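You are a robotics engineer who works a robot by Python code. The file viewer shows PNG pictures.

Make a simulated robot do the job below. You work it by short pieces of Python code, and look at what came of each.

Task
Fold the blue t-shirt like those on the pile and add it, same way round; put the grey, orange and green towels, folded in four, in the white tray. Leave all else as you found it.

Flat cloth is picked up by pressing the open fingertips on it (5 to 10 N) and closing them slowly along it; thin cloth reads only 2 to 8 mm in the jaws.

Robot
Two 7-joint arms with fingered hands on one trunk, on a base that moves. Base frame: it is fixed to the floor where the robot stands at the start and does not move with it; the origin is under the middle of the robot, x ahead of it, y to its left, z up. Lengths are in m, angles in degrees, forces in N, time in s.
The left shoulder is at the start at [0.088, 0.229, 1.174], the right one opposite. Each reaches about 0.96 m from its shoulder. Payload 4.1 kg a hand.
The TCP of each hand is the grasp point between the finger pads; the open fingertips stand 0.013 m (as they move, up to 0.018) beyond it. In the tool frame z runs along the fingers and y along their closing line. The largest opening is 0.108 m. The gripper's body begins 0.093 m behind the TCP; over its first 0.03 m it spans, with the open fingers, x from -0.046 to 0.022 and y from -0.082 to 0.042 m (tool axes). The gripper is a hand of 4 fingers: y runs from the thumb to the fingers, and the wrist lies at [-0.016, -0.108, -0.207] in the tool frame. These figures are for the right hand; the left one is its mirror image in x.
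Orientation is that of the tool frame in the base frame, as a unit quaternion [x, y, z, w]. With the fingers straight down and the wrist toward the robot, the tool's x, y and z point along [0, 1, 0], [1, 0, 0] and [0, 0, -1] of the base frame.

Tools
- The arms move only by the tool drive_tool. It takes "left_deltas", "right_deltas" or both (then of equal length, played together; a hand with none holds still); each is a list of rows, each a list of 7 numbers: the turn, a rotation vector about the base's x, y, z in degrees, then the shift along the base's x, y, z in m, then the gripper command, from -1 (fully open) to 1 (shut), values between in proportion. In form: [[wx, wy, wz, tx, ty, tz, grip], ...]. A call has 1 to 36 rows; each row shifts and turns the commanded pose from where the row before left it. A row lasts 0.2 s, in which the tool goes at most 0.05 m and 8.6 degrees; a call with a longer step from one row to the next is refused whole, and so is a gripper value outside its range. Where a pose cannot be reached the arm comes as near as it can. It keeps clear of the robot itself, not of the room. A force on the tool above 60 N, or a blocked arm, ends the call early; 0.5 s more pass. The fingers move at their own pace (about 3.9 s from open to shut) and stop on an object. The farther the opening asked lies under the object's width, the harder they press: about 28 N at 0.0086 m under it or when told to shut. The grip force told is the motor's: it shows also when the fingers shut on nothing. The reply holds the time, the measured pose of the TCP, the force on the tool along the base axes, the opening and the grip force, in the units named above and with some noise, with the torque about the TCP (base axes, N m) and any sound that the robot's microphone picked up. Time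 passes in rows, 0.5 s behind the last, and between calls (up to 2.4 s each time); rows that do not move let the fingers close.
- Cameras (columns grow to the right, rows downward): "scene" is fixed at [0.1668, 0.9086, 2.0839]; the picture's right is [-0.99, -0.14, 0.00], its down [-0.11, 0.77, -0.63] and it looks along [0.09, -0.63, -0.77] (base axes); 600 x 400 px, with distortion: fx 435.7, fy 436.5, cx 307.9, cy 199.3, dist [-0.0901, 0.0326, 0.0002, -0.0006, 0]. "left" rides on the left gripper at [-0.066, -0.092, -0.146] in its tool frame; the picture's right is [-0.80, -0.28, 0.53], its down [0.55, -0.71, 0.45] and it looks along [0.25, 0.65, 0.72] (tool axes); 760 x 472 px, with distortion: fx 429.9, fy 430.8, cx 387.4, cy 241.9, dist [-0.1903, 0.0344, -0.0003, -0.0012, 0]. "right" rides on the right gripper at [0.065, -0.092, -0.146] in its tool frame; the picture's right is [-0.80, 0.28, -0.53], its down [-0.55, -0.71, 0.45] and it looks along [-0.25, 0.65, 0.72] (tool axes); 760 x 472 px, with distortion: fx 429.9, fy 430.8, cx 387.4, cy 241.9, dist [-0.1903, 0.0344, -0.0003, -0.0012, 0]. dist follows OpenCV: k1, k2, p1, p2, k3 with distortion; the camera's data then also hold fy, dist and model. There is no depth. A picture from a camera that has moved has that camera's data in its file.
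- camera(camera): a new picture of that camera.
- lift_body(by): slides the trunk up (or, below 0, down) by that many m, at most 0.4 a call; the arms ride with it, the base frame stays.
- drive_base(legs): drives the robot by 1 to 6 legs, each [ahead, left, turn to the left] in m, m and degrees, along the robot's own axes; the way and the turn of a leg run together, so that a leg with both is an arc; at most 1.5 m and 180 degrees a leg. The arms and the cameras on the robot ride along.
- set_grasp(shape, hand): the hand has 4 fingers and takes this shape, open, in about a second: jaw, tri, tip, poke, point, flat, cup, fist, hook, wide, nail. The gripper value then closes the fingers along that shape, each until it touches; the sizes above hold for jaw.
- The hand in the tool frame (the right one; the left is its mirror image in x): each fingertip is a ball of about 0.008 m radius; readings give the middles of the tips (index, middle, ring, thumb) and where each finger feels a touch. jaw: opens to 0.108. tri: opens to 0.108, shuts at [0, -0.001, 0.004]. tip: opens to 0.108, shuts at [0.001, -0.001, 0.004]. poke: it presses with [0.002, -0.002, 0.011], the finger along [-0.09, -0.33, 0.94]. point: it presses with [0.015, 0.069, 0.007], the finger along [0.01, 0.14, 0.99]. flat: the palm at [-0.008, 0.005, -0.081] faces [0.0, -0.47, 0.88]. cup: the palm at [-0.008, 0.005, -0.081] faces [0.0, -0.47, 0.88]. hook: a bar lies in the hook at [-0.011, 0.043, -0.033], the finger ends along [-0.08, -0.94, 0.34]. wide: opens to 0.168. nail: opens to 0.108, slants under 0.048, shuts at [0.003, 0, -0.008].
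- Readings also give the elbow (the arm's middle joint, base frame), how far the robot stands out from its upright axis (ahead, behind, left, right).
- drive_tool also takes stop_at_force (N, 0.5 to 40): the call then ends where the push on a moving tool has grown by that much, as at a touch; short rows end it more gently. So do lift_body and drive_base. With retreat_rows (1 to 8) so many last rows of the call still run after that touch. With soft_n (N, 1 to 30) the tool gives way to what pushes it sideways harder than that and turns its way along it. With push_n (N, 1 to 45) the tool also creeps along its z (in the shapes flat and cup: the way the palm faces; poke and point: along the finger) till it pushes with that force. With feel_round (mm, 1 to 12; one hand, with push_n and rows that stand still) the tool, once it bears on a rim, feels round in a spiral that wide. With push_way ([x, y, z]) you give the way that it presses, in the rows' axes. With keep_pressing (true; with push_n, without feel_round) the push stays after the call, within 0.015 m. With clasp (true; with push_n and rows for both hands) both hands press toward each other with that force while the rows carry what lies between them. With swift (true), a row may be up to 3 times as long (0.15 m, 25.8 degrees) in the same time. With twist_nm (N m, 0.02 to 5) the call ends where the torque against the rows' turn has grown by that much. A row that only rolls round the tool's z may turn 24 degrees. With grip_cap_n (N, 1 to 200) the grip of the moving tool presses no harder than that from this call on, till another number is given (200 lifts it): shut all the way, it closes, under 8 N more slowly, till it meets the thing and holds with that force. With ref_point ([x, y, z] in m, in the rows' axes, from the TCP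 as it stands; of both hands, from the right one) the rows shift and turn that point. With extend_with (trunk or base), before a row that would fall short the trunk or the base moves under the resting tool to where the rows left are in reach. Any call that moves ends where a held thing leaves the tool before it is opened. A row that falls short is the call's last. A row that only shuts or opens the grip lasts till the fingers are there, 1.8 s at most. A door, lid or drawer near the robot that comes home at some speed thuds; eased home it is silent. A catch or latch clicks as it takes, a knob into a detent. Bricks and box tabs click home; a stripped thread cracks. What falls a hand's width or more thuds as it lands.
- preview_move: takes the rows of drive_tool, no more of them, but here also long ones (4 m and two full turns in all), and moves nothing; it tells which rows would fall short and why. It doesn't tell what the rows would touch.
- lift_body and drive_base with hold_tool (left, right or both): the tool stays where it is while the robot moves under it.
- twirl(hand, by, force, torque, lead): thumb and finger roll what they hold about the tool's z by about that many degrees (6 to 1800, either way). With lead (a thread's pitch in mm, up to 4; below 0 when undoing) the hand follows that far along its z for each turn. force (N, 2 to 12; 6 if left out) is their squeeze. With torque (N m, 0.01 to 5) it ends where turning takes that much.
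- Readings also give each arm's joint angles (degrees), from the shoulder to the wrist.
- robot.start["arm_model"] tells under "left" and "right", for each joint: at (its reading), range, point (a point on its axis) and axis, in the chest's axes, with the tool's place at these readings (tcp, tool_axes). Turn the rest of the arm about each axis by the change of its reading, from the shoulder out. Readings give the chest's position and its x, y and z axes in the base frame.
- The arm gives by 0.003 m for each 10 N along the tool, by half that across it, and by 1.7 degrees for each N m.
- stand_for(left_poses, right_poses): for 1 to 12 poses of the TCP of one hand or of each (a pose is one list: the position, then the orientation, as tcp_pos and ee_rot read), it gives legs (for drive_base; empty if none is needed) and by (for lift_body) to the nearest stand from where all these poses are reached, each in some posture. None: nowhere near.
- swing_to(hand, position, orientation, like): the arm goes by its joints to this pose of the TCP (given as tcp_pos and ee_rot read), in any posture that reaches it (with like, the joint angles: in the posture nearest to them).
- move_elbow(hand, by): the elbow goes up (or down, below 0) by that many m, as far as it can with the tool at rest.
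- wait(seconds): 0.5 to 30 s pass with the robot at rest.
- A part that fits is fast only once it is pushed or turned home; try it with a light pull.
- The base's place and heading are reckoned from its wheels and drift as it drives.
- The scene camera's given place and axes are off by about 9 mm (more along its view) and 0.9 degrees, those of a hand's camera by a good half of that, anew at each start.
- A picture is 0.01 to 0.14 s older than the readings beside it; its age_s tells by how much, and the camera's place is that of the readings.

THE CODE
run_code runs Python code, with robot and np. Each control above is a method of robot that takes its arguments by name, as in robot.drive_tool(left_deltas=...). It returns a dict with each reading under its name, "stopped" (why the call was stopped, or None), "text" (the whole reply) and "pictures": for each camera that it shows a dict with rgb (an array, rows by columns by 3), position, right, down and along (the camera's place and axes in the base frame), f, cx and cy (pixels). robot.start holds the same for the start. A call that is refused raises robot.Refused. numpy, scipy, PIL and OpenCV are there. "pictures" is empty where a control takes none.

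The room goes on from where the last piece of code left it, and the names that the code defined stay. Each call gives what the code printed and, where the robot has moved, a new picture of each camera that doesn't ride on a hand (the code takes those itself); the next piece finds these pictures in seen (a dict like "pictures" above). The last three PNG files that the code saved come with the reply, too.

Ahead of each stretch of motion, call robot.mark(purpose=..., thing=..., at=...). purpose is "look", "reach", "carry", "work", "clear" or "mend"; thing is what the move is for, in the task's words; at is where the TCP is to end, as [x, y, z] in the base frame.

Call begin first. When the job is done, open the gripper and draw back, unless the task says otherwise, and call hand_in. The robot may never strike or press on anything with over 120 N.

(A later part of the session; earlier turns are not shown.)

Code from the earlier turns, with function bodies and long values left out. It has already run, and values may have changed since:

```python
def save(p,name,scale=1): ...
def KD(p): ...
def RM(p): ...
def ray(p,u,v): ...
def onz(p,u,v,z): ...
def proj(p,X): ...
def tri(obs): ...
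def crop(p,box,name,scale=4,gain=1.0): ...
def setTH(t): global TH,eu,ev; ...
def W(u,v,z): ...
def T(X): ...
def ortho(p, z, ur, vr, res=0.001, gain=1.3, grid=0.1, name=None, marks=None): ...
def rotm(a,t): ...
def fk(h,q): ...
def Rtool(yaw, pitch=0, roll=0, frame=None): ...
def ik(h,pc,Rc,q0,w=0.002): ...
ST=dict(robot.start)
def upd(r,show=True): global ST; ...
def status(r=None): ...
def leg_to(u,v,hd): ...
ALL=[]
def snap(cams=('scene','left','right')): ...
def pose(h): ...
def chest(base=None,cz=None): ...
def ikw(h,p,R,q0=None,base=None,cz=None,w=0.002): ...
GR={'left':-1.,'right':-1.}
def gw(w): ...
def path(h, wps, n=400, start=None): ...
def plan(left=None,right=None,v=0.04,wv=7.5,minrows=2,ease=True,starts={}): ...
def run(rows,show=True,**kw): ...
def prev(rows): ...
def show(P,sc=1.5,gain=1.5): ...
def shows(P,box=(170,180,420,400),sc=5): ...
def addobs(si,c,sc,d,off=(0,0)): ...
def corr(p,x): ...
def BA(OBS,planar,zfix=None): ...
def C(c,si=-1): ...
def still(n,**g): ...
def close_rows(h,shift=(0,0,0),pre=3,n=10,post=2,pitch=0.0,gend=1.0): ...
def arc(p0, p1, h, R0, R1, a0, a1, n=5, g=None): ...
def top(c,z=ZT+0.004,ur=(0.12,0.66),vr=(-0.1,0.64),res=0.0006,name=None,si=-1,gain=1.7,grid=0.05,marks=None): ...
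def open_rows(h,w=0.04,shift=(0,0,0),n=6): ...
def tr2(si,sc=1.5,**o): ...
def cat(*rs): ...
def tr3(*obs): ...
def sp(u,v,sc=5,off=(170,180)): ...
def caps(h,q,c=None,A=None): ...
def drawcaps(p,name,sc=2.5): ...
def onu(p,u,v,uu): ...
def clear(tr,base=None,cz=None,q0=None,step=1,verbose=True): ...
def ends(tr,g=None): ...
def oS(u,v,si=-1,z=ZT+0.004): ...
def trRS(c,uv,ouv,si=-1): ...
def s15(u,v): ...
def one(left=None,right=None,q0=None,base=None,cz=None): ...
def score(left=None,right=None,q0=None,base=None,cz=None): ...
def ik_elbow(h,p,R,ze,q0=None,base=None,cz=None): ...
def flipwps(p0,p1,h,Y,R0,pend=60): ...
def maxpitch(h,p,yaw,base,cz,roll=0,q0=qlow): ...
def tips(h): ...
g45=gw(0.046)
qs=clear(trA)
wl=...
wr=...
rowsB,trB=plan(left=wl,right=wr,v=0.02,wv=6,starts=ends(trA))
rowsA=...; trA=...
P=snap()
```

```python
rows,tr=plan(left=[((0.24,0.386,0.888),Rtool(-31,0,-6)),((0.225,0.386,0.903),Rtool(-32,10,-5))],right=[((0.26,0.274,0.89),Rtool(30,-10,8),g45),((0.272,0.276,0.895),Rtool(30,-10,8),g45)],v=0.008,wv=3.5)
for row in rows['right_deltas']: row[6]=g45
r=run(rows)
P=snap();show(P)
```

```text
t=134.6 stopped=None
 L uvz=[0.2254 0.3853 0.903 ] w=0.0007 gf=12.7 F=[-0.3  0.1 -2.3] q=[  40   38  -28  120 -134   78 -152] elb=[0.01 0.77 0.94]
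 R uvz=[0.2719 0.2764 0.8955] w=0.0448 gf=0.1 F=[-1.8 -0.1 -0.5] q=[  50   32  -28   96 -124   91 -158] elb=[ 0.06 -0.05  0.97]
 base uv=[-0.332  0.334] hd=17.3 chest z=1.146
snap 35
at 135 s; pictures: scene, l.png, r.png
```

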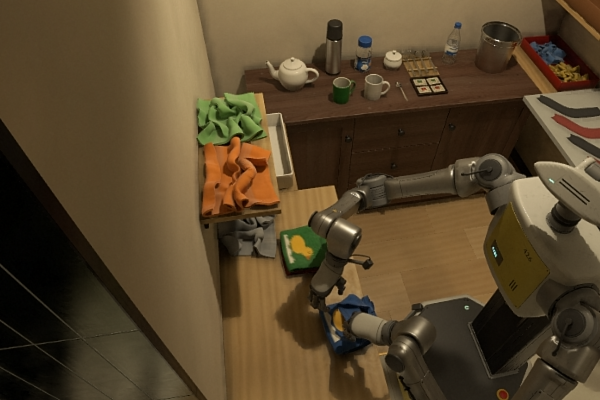

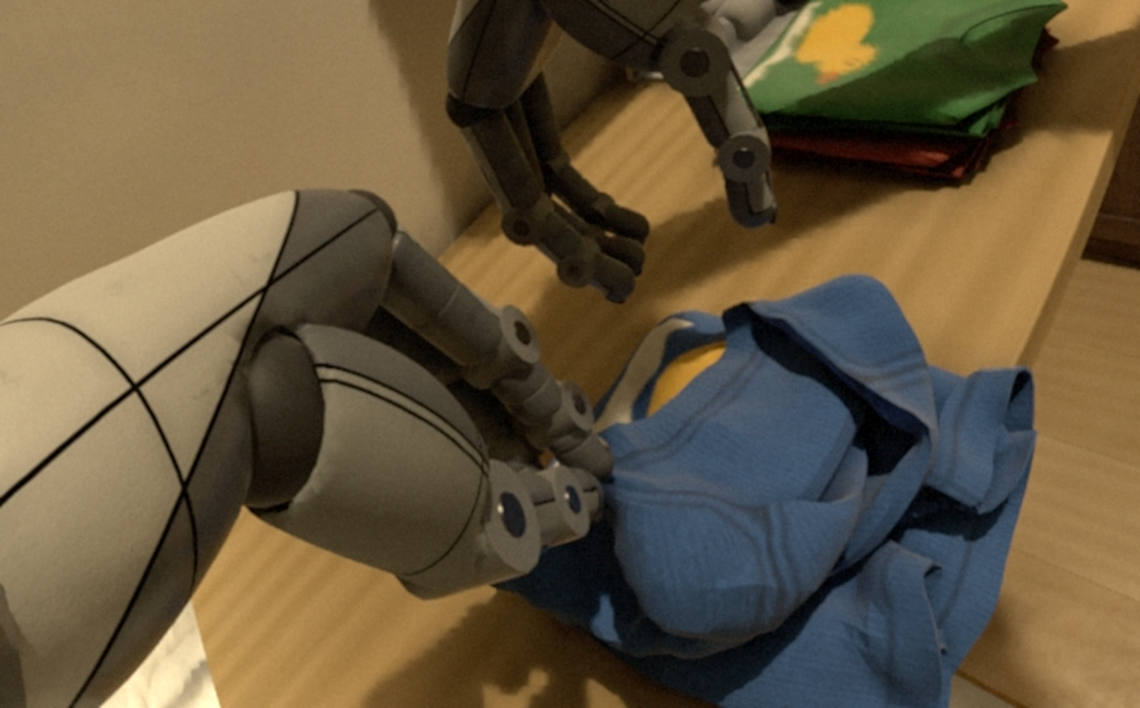

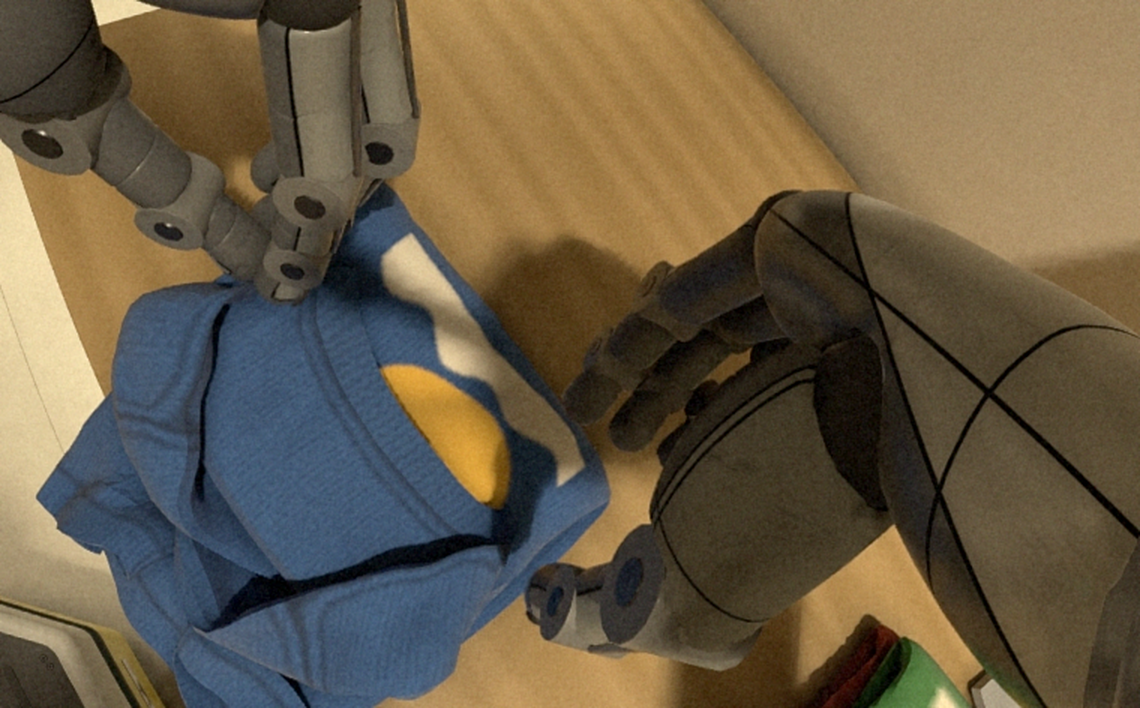

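```python
tr2(-1,L=(750,305),R=(500,545));tr2(-1,L=(723,312),R=(503,515));tr2(-1,L=(675,395),R=(432,440));tr2(-1,L=(695,322),R=(585,468));tr2(-1,L=(855,277),R=(452,690))
print(ST['left_fingertips'])
crop(P['left'],(400,160,640,340),'c.png',5,2.0)
```

```text
[0.2505 0.2782 0.8609] [0.0013, 0.0013]
[0.2567 0.286  0.8635] [0.0022, 0.0022]
[0.2551 0.322  0.8554] [0.005, 0.005]
[0.2982 0.2799 0.8365] [0.0033, 0.0033]
[0.2148 0.2525 0.861 ] [0.0034, 0.0034]
[[-0.0088, 0.0079, 0.005], [0.01, 0.0045, 0.0031], [0.0266, 0.0017, -0.0005], [-0.0019, -0.002, 0.0012]]
at 135 s; pictures: c.png
```

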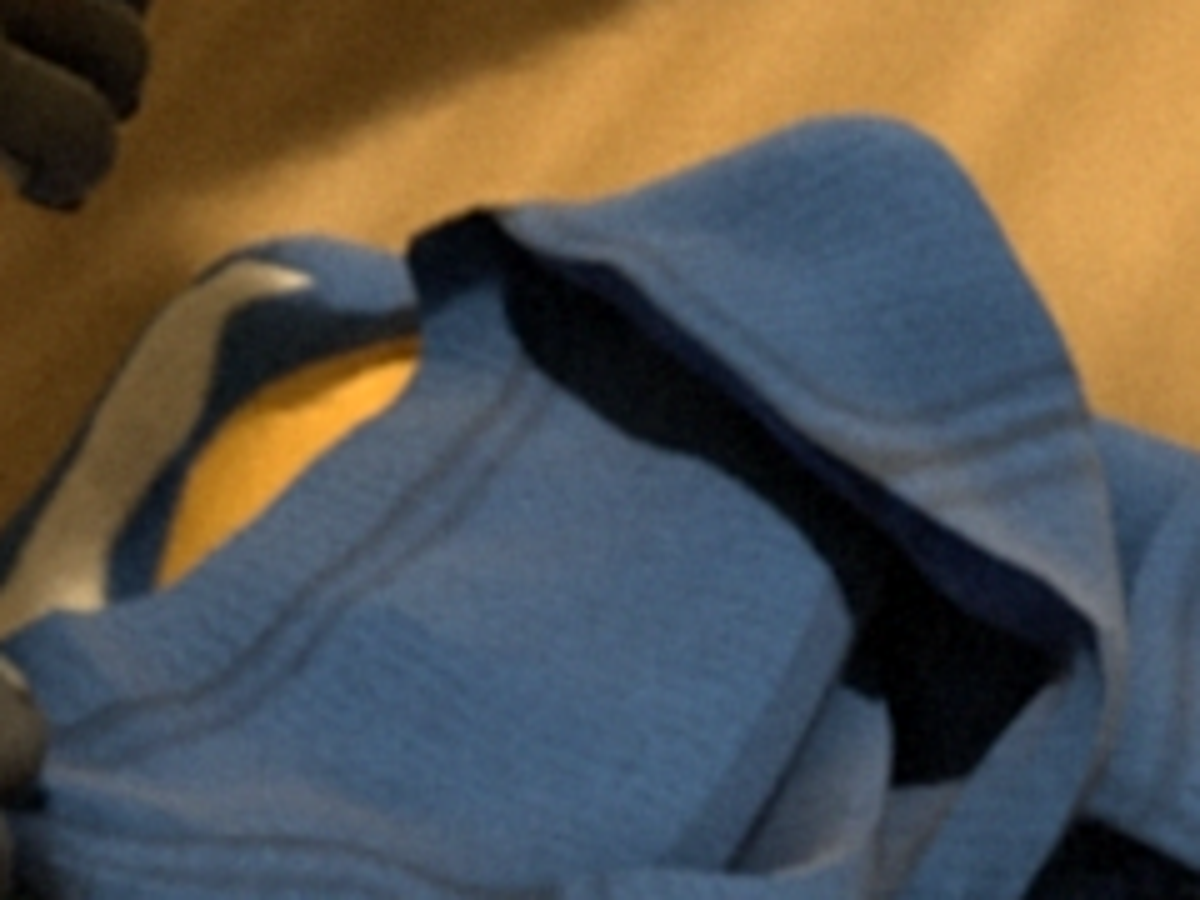

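```python
g36=gw(0.038)
RRb=Rtool(28,-27,6)
def tcp_for(h,tip,R,off): return tuple(np.array(tip)-T(R@np.array(off)))
off=(0,0.027,0.004)
p1=tcp_for('right',(0.282,0.283,0.87),RRb,off);p2=tcp_for('right',(0.275,0.282,0.848),RRb,off);p3=tcp_for('right',(0.243,0.28,0.850),RRb,off)
print(p1,p2,p3)
rows,tr=plan(left=[((0.215,0.386,0.908),Rtool(-33,15,-5)),((0.21,0.386,0.909),Rtool(-33,18,-4)),((0.208,0.386,0.91),Rtool(-33,19,-4))],right=[(p1,Rtool(28,-24,6),g36),(p2,RRb,g36),(p3,RRb,g36)],v=0.012,wv=5)
clear(tr);r=prev(rows)
if 'every row' in r['text']:
    r=run(rows)
    P=snap();show(P)
```

```text
(np.float64(0.26254968247537774), np.float64(0.2721845394955818), np.float64(0.885802245481853)) (np.float64(0.2555496824753778), np.float64(0.2711845394955818), np.float64(0.863802245481853)) (np.float64(0.22354968247537776), np.float64(0.26918453949558185), np.float64(0.865802245481853))
n 11 short {} {('right', 'shelf'): (np.float64(0.057), 'wrist', 4), 'arms': (np.float64(0.053), 'fing', 'palm', 10)} {'left': array([  34.,   40.,  -26.,  126., -139.,   72., -152.]), 'right': array([  52.,   30.,  -34.,   92., -122.,  104., -154.])}
10 rows; every row is in reach
left fingertips at the last pose, as now bent (base frame): [[0.088, 0.42, 0.908], [0.09, 0.439, 0.908], [0.091, 0.456, 0.909], [0.08, 0.429, 0.908]]
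right fingertips at the last pose, as now bent (base frame): [[0.142, 0.348, 0.848], [0.156, 0.335, 0.847], [0.168, 0.324, 0.848], [0.113, 0.301, 0.877]]
t=135.9 stopped=stopped in row 5 (left hand): the held thing left the tool; the commanded pose is now the measured one
 L uvz=[0.2138 0.3865 0.9083] w=0.0005 gf=10.2 F=[-2.2 -0.6 -0.7] q=[  37   40  -27  124 -136   74 -152] elb=[-0.01  0.78  0.93]
 R uvz=[0.2611 0.2722 0.8831] w=0.0383 gf=0.1 F=[1.  1.5 0.1] q=[  59   33  -40   87 -117   96 -154] elb=[ 0.09 -0.04  1.02]
 base uv=[-0.332  0.334] hd=17.3 chest z=1.146
snap 36
at 136 s; pictures: scene, l.png, r.png
```

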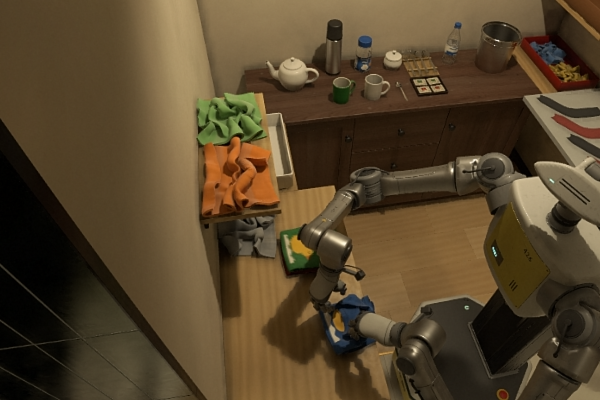

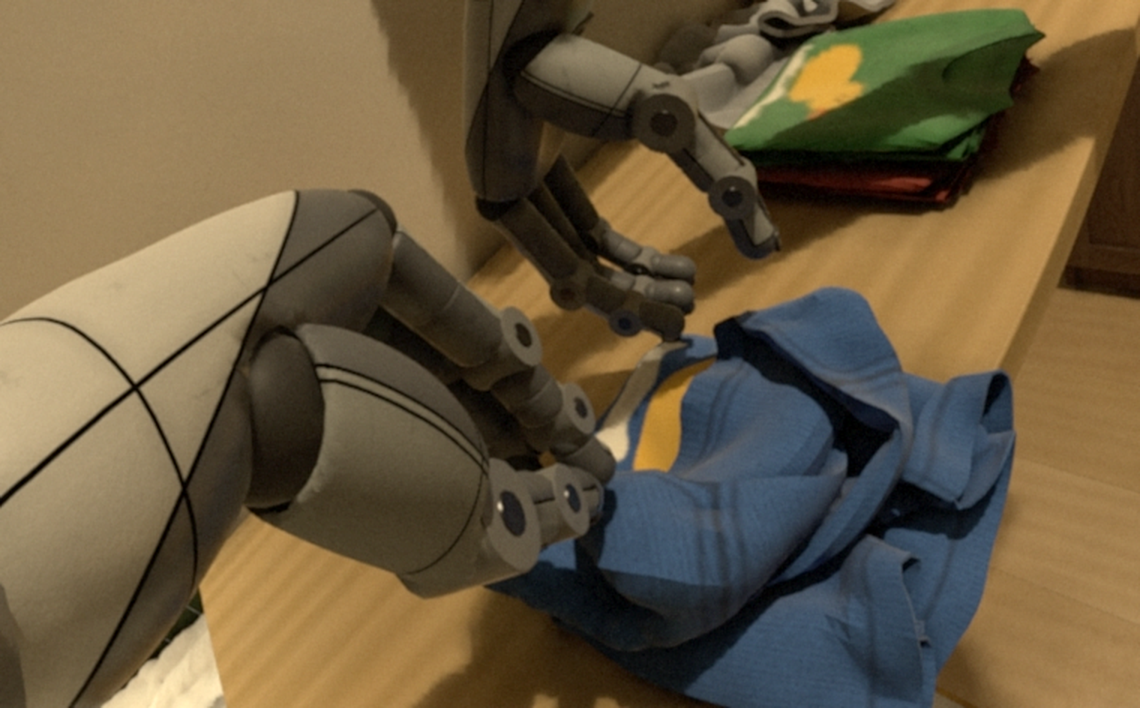

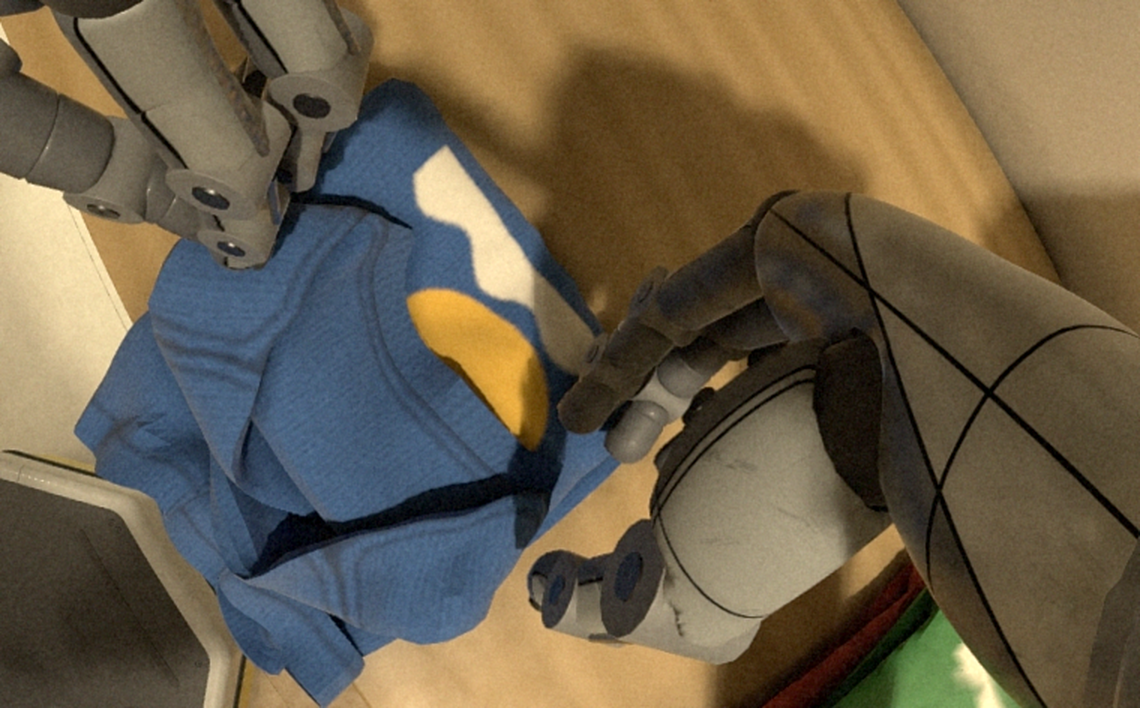

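```python
RLb=Rtool(-28,-27,-6)
pl=tcp_for('left',(0.288,0.378,0.878),RLb,off)
GR['left']=1.0;GR['right']=g36
rows,tr=plan(left=[((0.245,0.387,0.915),Rtool(-30,-5,-5),g36),(pl,RLb,g36)],right=[(tcp_for('right',(0.282,0.283,0.866),RRb,off),RRb,g36)],v=0.02,wv=7)
for row in rows['left_deltas']: row[6]=g36
clear(tr);r=prev(rows)
if 'every row' in r['text']:
    r=run(rows)
    P=snap();show(P)
```

```text
n 9 short {} {('right', 'shelf'): (np.float64(0.054), 'wrist', 7), 'arms': (np.float64(-0.002), 'cam', 'cam', 8)} {'left': array([  59.,   29.,  -35.,   82., -120.,  102., -157.]), 'right': array([  60.,   32.,  -40.,   83., -116.,   98., -156.])}
8 rows; every row is in reach
left fingertips at the last pose, as now bent (base frame): [[0.141, 0.442, 0.888], [0.144, 0.461, 0.887], [0.146, 0.478, 0.889], [0.135, 0.45, 0.895]]
right fingertips at the last pose, as now bent (base frame): [[0.176, 0.361, 0.867], [0.19, 0.347, 0.865], [0.203, 0.336, 0.866], [0.151, 0.318, 0.891]]
t=139.2 stopped=None
 L uvz=[0.2681 0.3883 0.8939] w=0.0371 gf=0.0 F=[-0.5  0.5 -1. ] q=[  62   32  -42   83 -114   97 -154] elb=[0.1  0.69 1.03]
 R uvz=[0.2624 0.2719 0.8814] w=0.0389 gf=0.0 F=[-0.6  1.3 -1.4] q=[  61   34  -43   84 -114   96 -154] elb=[ 0.1  -0.03  1.03]
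 base uv=[-0.332  0.334] hd=17.3 chest z=1.147
snap 37
at 139 s; pictures: scene, l.png, r.png
```

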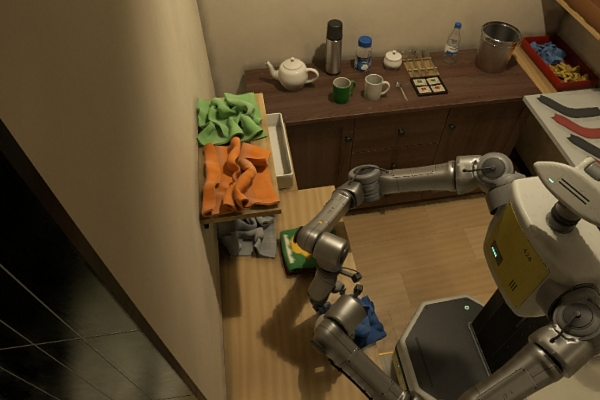

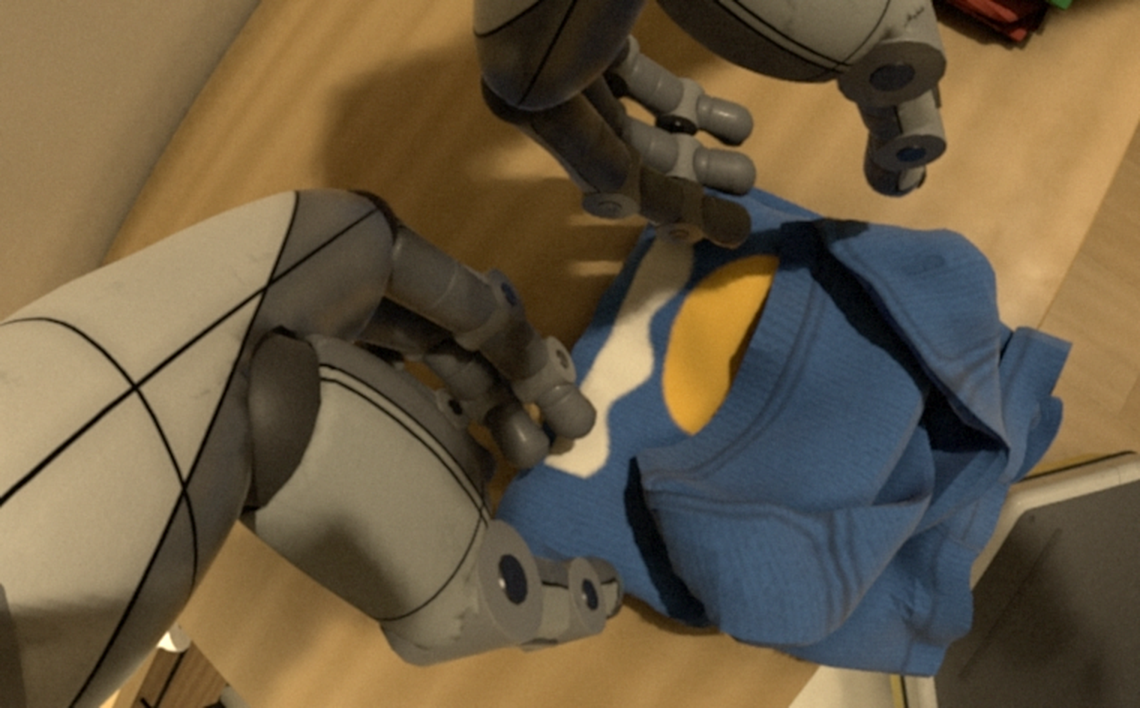

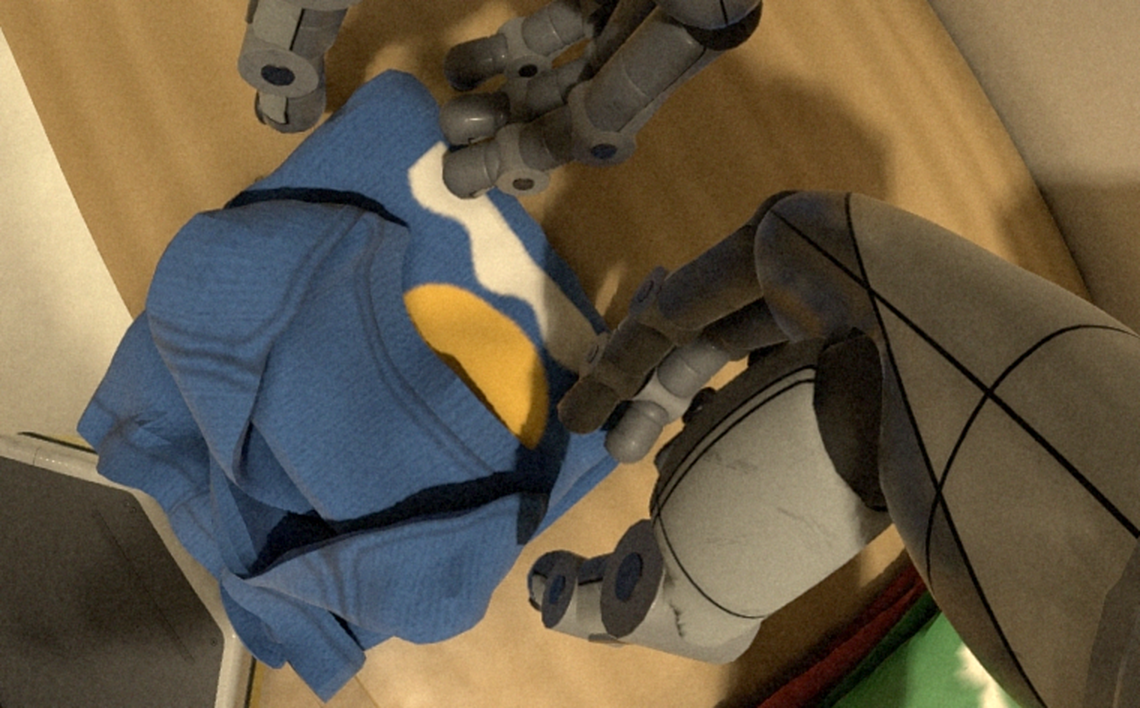

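```python
for n,a,b in(('l tip',(637,458),(410,226)),('l sh',(645,490),(358,208)),('r sh',(820,228),(550,490)),('r tip',(783,228),(548,455)),('duck l',(693,433),(405,296)),('duck r',(778,258),(530,448)),('print l',(585,477),(409,168)),('l hinge',(930,500),(250,422)),('r hinge',(1007,452),(243,578))):
    print(n,end=' ');tr2(-1,L=a,R=b)
crop(P['right'],(100,60,420,340),'c.png',4,2.0)
```

```text
l tip [0.2669 0.376  0.8307] [0.0001, 0.0001]
l sh [0.2522 0.3794 0.8632] [0.0022, 0.0022]
r sh [0.2549 0.2728 0.8504] [0.0009, 0.0009]
r tip [0.2613 0.2837 0.8623] [0.0018, 0.0018]
duck l [0.2548 0.3573 0.8168] [0.0012, 0.0012]
duck r [0.2616 0.2856 0.8337] [0.0013, 0.0013]
print l [0.2764 0.3915 0.8415] [0.001, 0.001]
l hinge [0.1946 0.3345 0.9078] [0.004, 0.004]
r hinge [0.1582 0.3024 0.8396] [0.0008, 0.0008]
at 139 s; pictures: c.png
```

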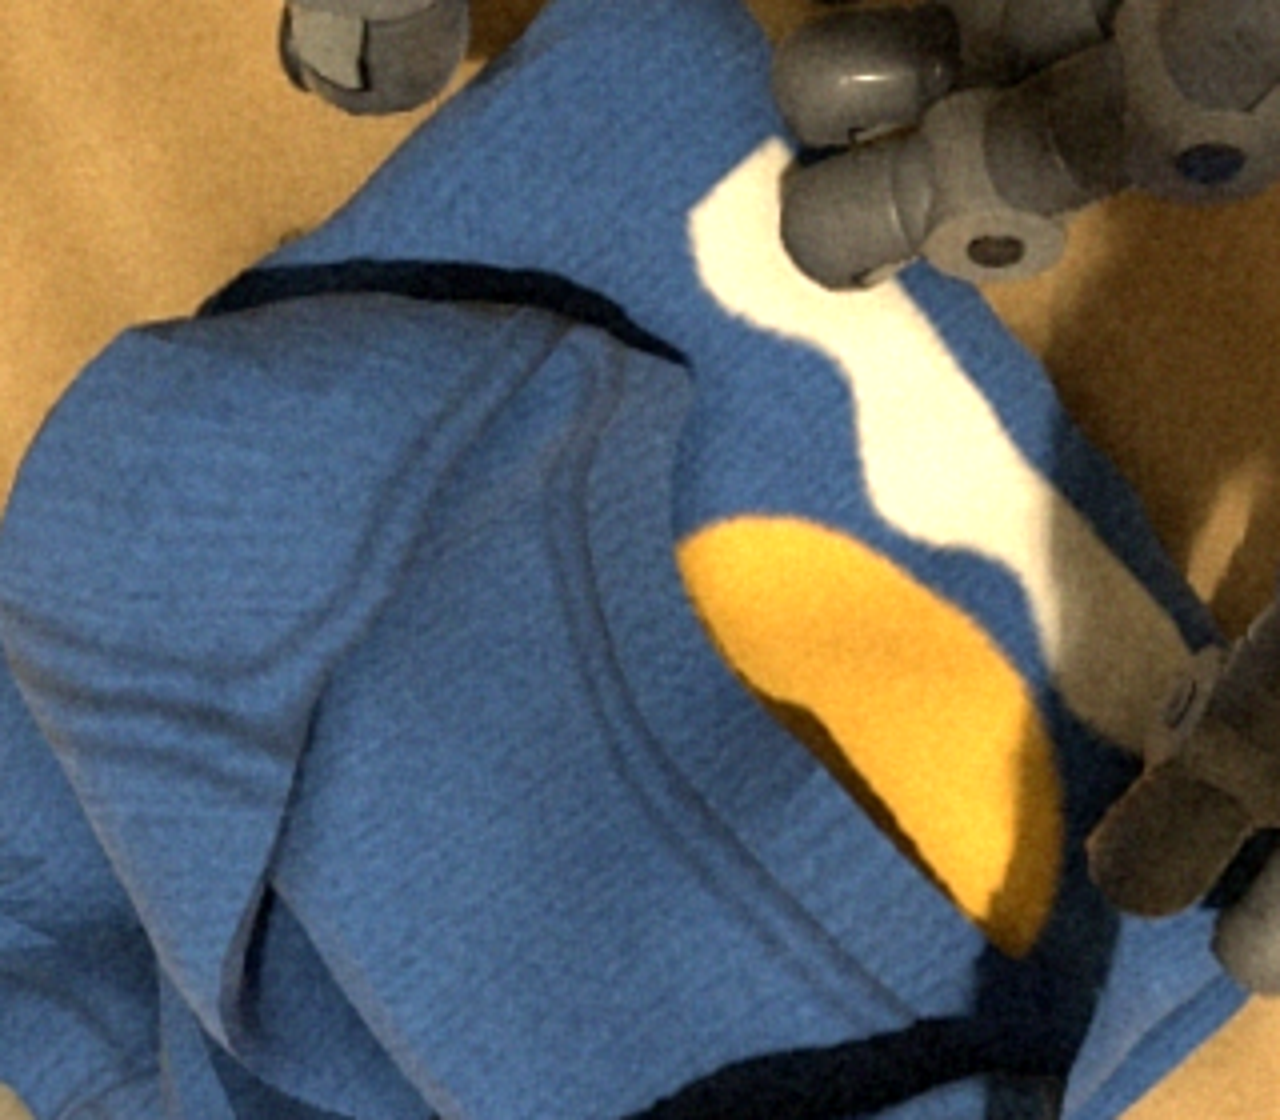

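```python
RLb=Rtool(-28,-24,-11);RRb=Rtool(28,-24,11)
wl=[(tcp_for('left',(0.283,0.38,0.852),RLb,off),RLb),(tcp_for('left',(0.274,0.38,0.843),RLb,off),RLb),(tcp_for('left',(0.238,0.381,0.845),RLb,off),RLb)]
wr=[(tcp_for('right',(0.282,0.284,0.85),RRb,off),RRb),(tcp_for('right',(0.275,0.284,0.843),RRb,off),RRb),(tcp_for('right',(0.238,0.282,0.845),RRb,off),RRb)]
rows,tr=plan(left=wl,right=wr,v=0.012,wv=5)
clear(tr);r=prev(rows)
if 'every row' in r['text']:
    r=run(rows)
    P=snap();show(P)
```

```text
n 10 short {} {('right', 'shelf'): (np.float64(0.053), 'wrist', 3), 'arms': (np.float64(-0.002), 'cam', 'cam', 0)} {'left': array([  53.,   36.,  -40.,   94., -115.,   93., -148.]), 'right': array([  54.,   37.,  -41.,   95., -114.,   92., -148.])}
9 rows; every row is in reach
left fingertips at the last pose, as now bent (base frame): [[0.11, 0.427, 0.846], [0.113, 0.445, 0.843], [0.117, 0.463, 0.844], [0.064, 0.447, 0.868]]
right fingertips at the last pose, as now bent (base frame): [[0.135, 0.347, 0.847], [0.148, 0.333, 0.843], [0.16, 0.321, 0.843], [0.108, 0.304, 0.868]]
t=141.6 stopped=None
 L uvz=[0.2182 0.3932 0.8595] w=0.0373 gf=0.1 F=[-1.9  0.9  0.4] q=[  54   36  -40   95 -114   93 -148] elb=[0.07 0.73 0.99]
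 R uvz=[0.2179 0.2704 0.8597] w=0.0389 gf=0.0 F=[ 1.4  1.6 -2.1] q=[  54   37  -42   95 -113   92 -147] elb=[ 0.07 -0.07  1.  ]
 base uv=[-0.332  0.334] hd=17.3 chest z=1.147
snap 38
at 142 s; pictures: scene, l.png, r.png
```

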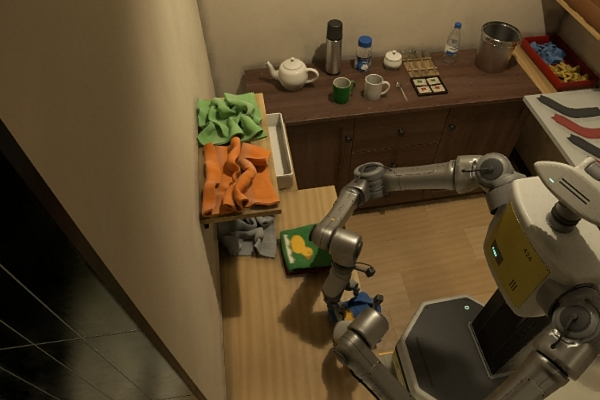

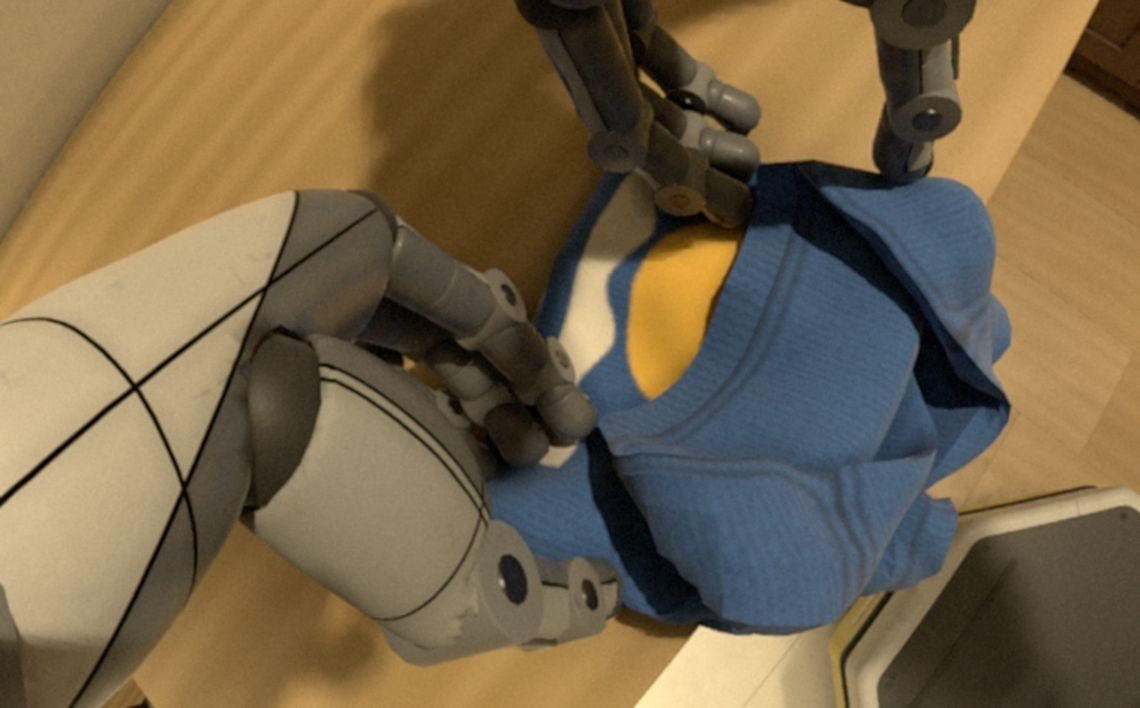

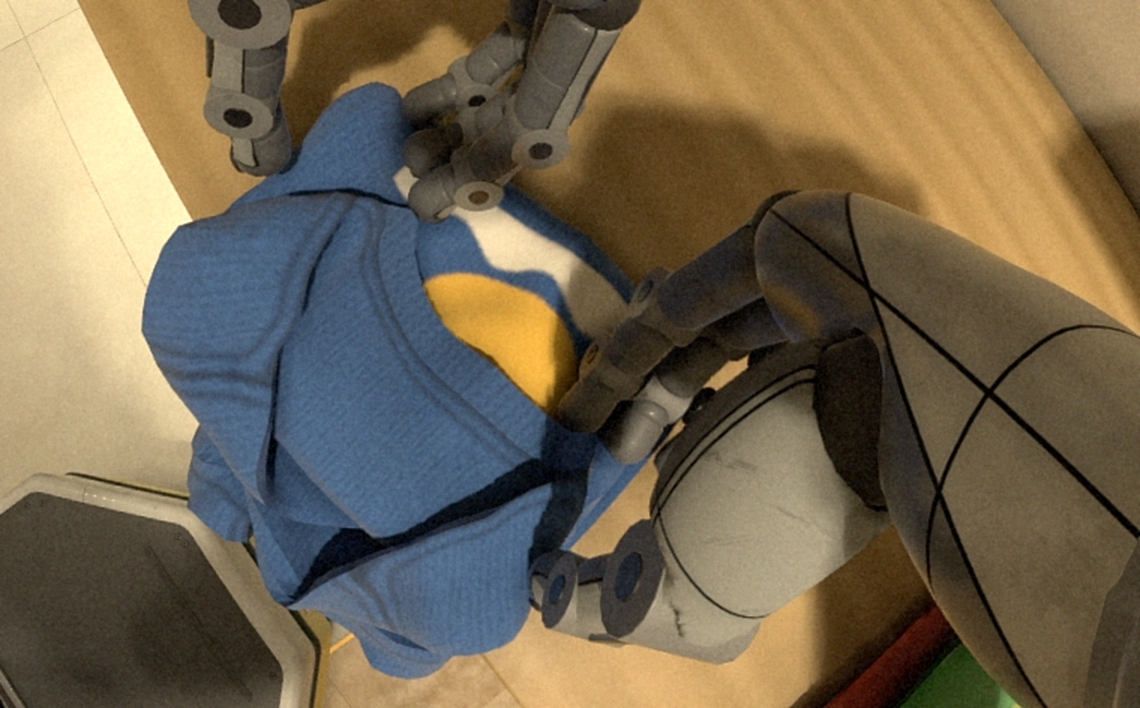

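```python
top('left',z=0.845,ur=(0.06,0.34),vr=(0.22,0.45),res=0.0003,gain=2.0)
top('right',z=0.845,ur=(0.06,0.34),vr=(0.22,0.45),res=0.0003,gain=2.0)
crop(P['scene'],(290,260,410,380),'s.png',8,1.6)
for n,a,b in(('l tip',(599,426),(418,212)),('l sh',(610,455),(355,195)),('r sh',(812,163),(552,480)),('r tip',(758,167),(570,437)),('r hinge',(1008,410),(291,607))):
    print(n,end=' ');tr2(-1,L=a,R=b)
```

```text
l tip [0.2273 0.3728 0.8409] [0.0001, 0.0001]
l sh [0.2115 0.3763 0.8683] [0.0025, 0.0025]
r sh [0.2105 0.2804 0.8761] [0.0036, 0.0036]
r tip [0.2231 0.2864 0.8697] [0.0044, 0.0044]
r hinge [0.1244 0.2924 0.8294] [0.0002, 0.0002]
at 142 s; pictures: top_left.png, top_right.png, s.png
```

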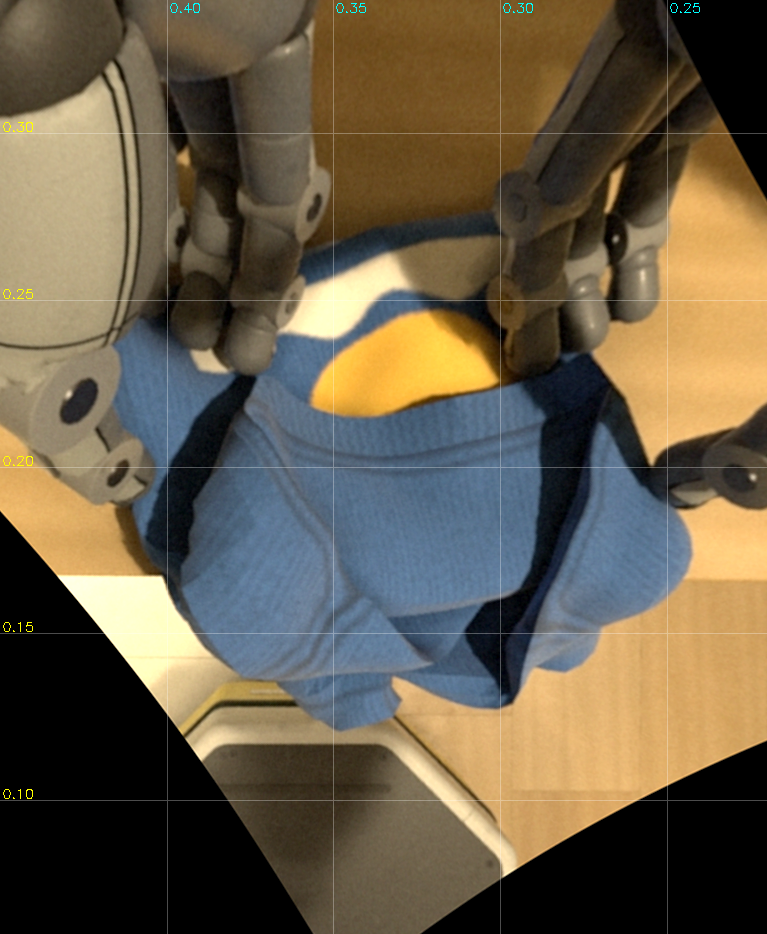

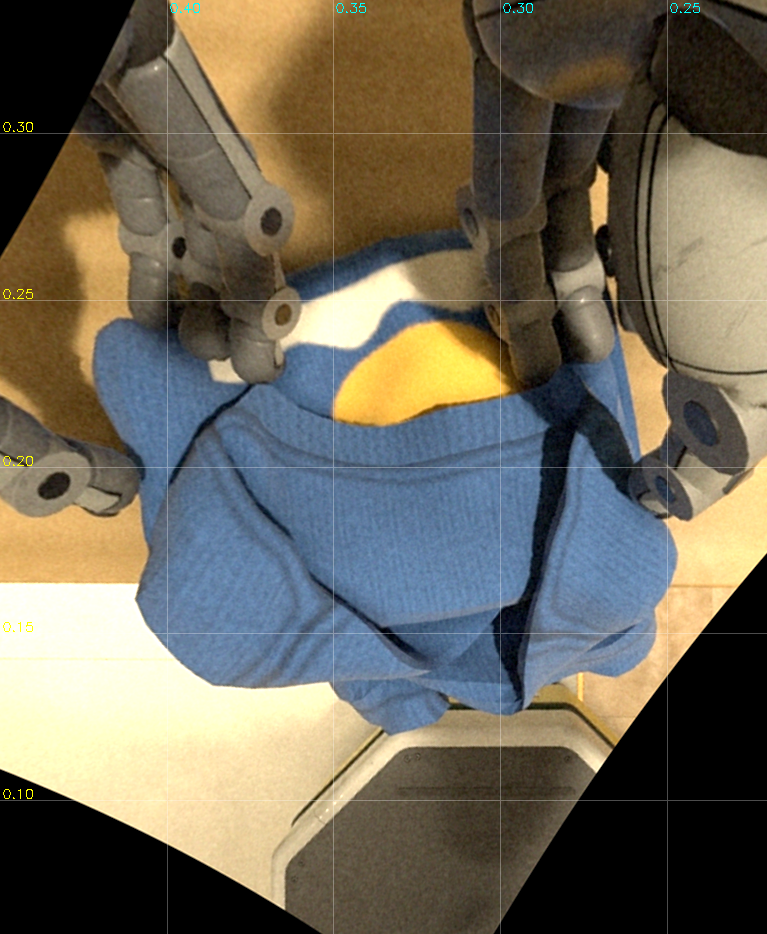

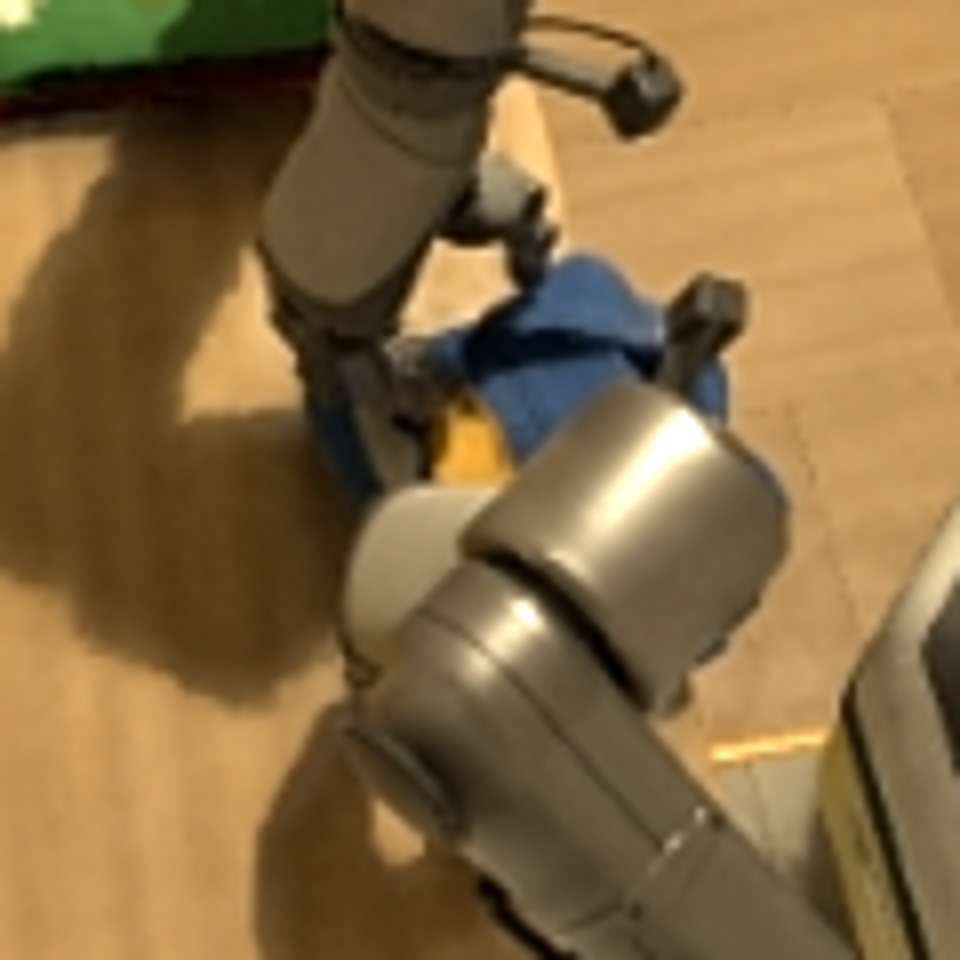

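```python
robot.mark(purpose='mend',thing='blue t-shirt',at=W(0.275,0.393,0.85).tolist())
wts=np.array([.5,.9,1,1,1,1,1,.9,.5]);wts/=wts.sum()
r=run(dict(left_deltas=[[0,0,0,0,0,-0.003,g36]]*3,right_deltas=[[0,0,0,0,0,-0.003,g36]]*3),show=False)
rows=dict(left_deltas=[[0]*6+[g36]]*3+[[0,0,0]+list(W(0.06*w,0,0))+[g36] for w in wts],right_deltas=[[0]*6+[g36]]*3+[[0,0,0]+list(W(0.04*w,0,0))+[g36] for w in wts])
r=run(rows,push_n=4,push_way=[0,0,-1])
print(np.round(tips('left'),3),np.round(tips('right'),3))
P=snap();show(P)
top('right',z=0.845,ur=(0.06,0.36),vr=(0.22,0.45),res=0.0003,gain=2.0);
```

```text
t=145.8 stopped=None
 L uvz=[0.2775 0.3927 0.8403] w=0.0374 gf=0.1 F=[-2.1 -0.3  1. ] q=[  56   33  -42   81 -115   88 -156] elb=[0.08 0.71 1.  ]
 R uvz=[0.2577 0.2715 0.8428] w=0.0376 gf=0.2 F=[-2.7 -1.6  3.4] q=[  56   35  -43   86 -114   88 -153] elb=[ 0.08 -0.05  1.  ]
 base uv=[-0.332  0.334] hd=17.3 chest z=1.147
[[0.293 0.373 0.828]
 [0.302 0.39  0.823]
 [0.31  0.405 0.825]
 [0.256 0.406 0.848]] [[0.273 0.29  0.831]
 [0.28  0.273 0.828]
 [0.29  0.259 0.826]
 [0.235 0.258 0.851]]
snap 39
at 146 s; pictures: scene, l.png, r.png, top_right.png
```

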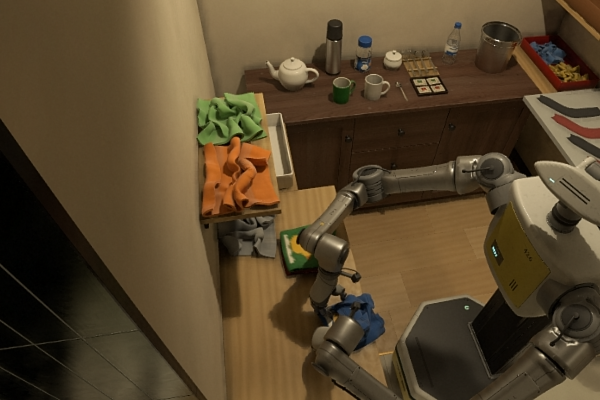

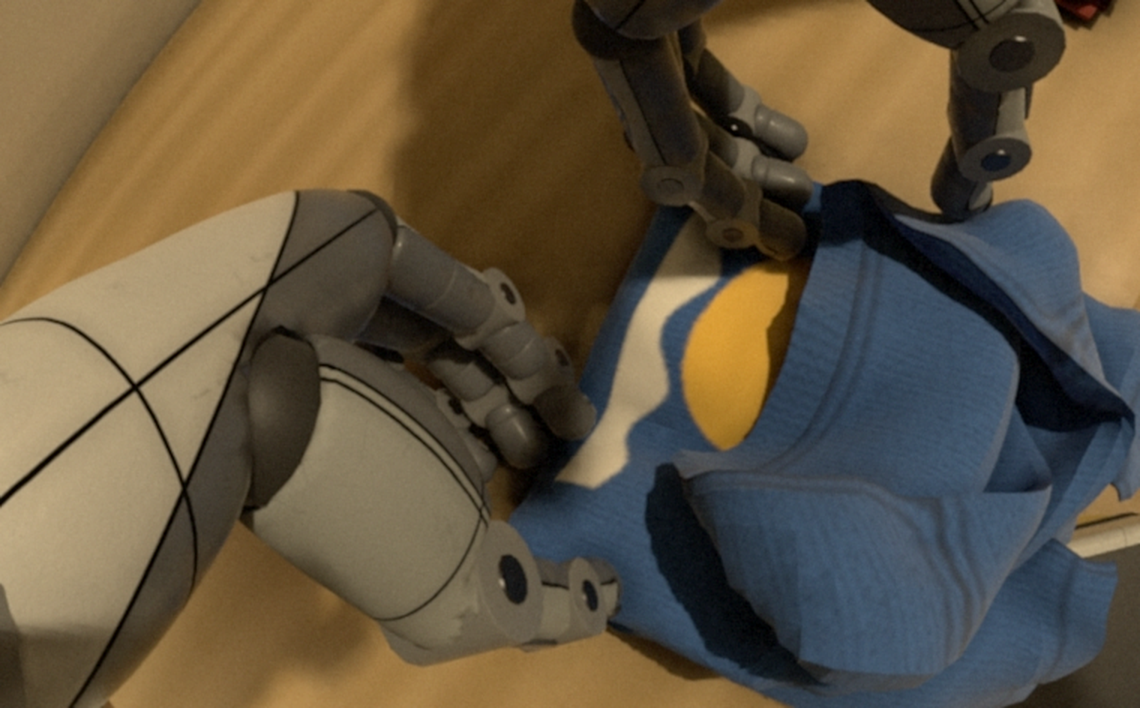

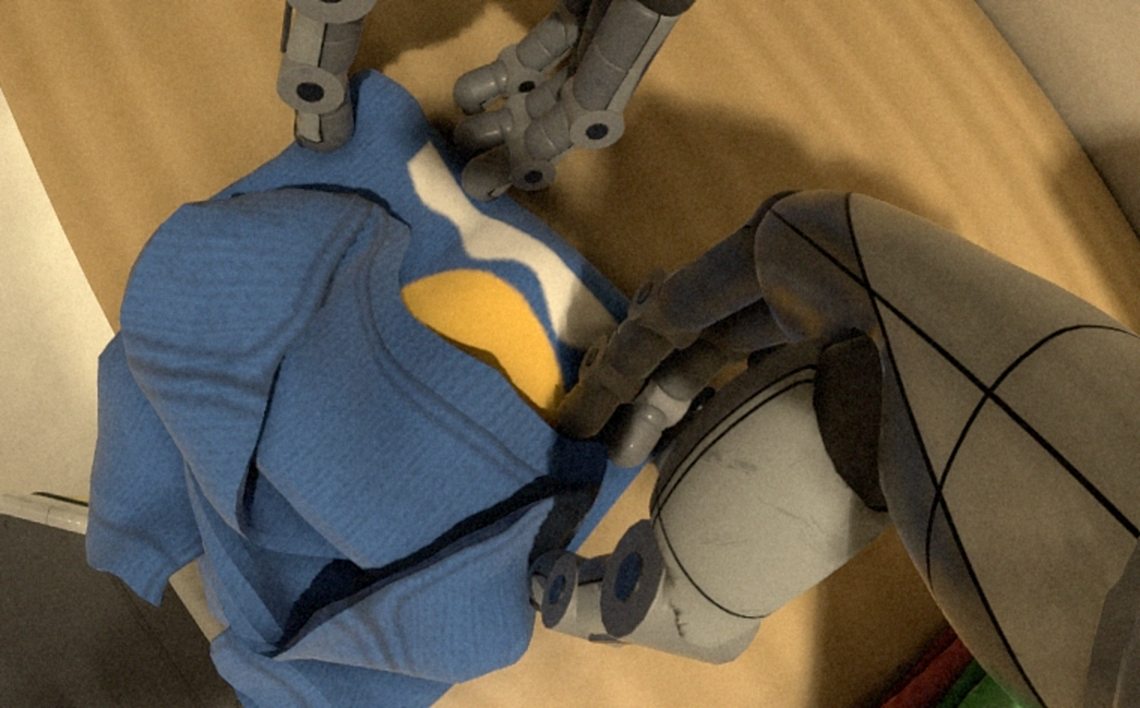

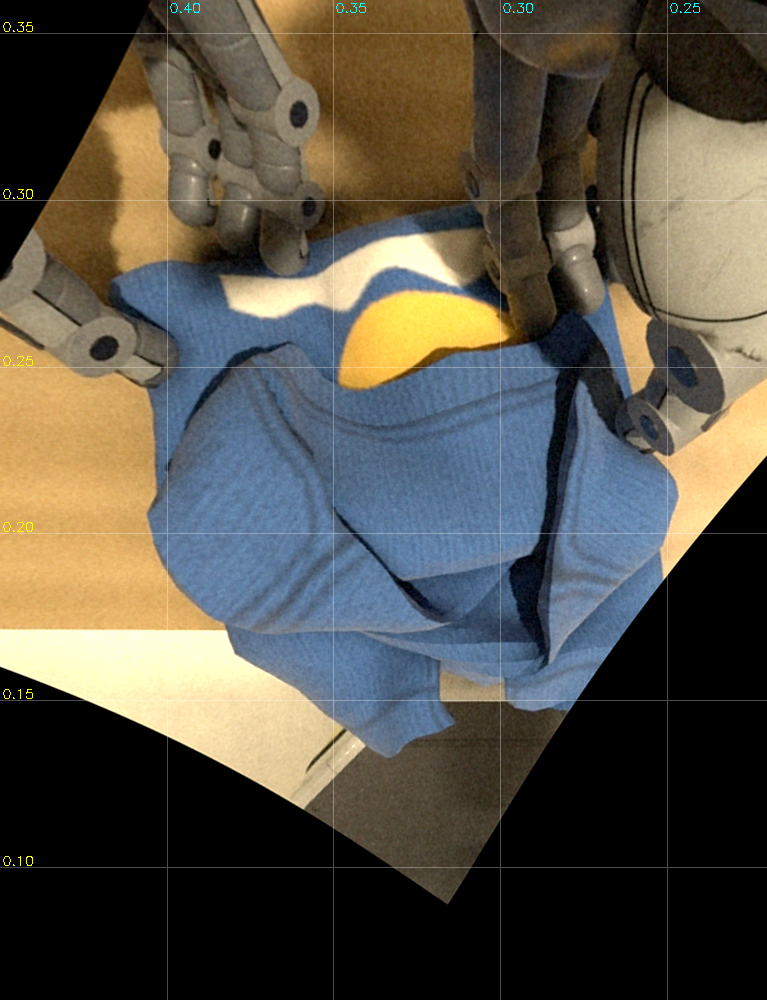

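```python
P=snap()
status()
show(P)
from PIL import Image
Image.fromarray(P['scene']['rgb']).resize((1200,800),Image.LANCZOS).save('s.png')
```

```text
snap 40
t=145.8 stopped=None
 L uvz=[0.2775 0.3927 0.8403] w=0.0374 gf=0.1 F=[-2.1 -0.3  1. ] q=[  56   33  -42   81 -115   88 -156] elb=[0.08 0.71 1.  ]
 R uvz=[0.2577 0.2715 0.8428] w=0.0376 gf=0.2 F=[-2.7 -1.6  3.4] q=[  56   35  -43   86 -114   88 -153] elb=[ 0.08 -0.05  1.  ]
 base uv=[-0.332  0.334] hd=17.3 chest z=1.147
at 147 s; pictures: l.png, r.png, s.png
```

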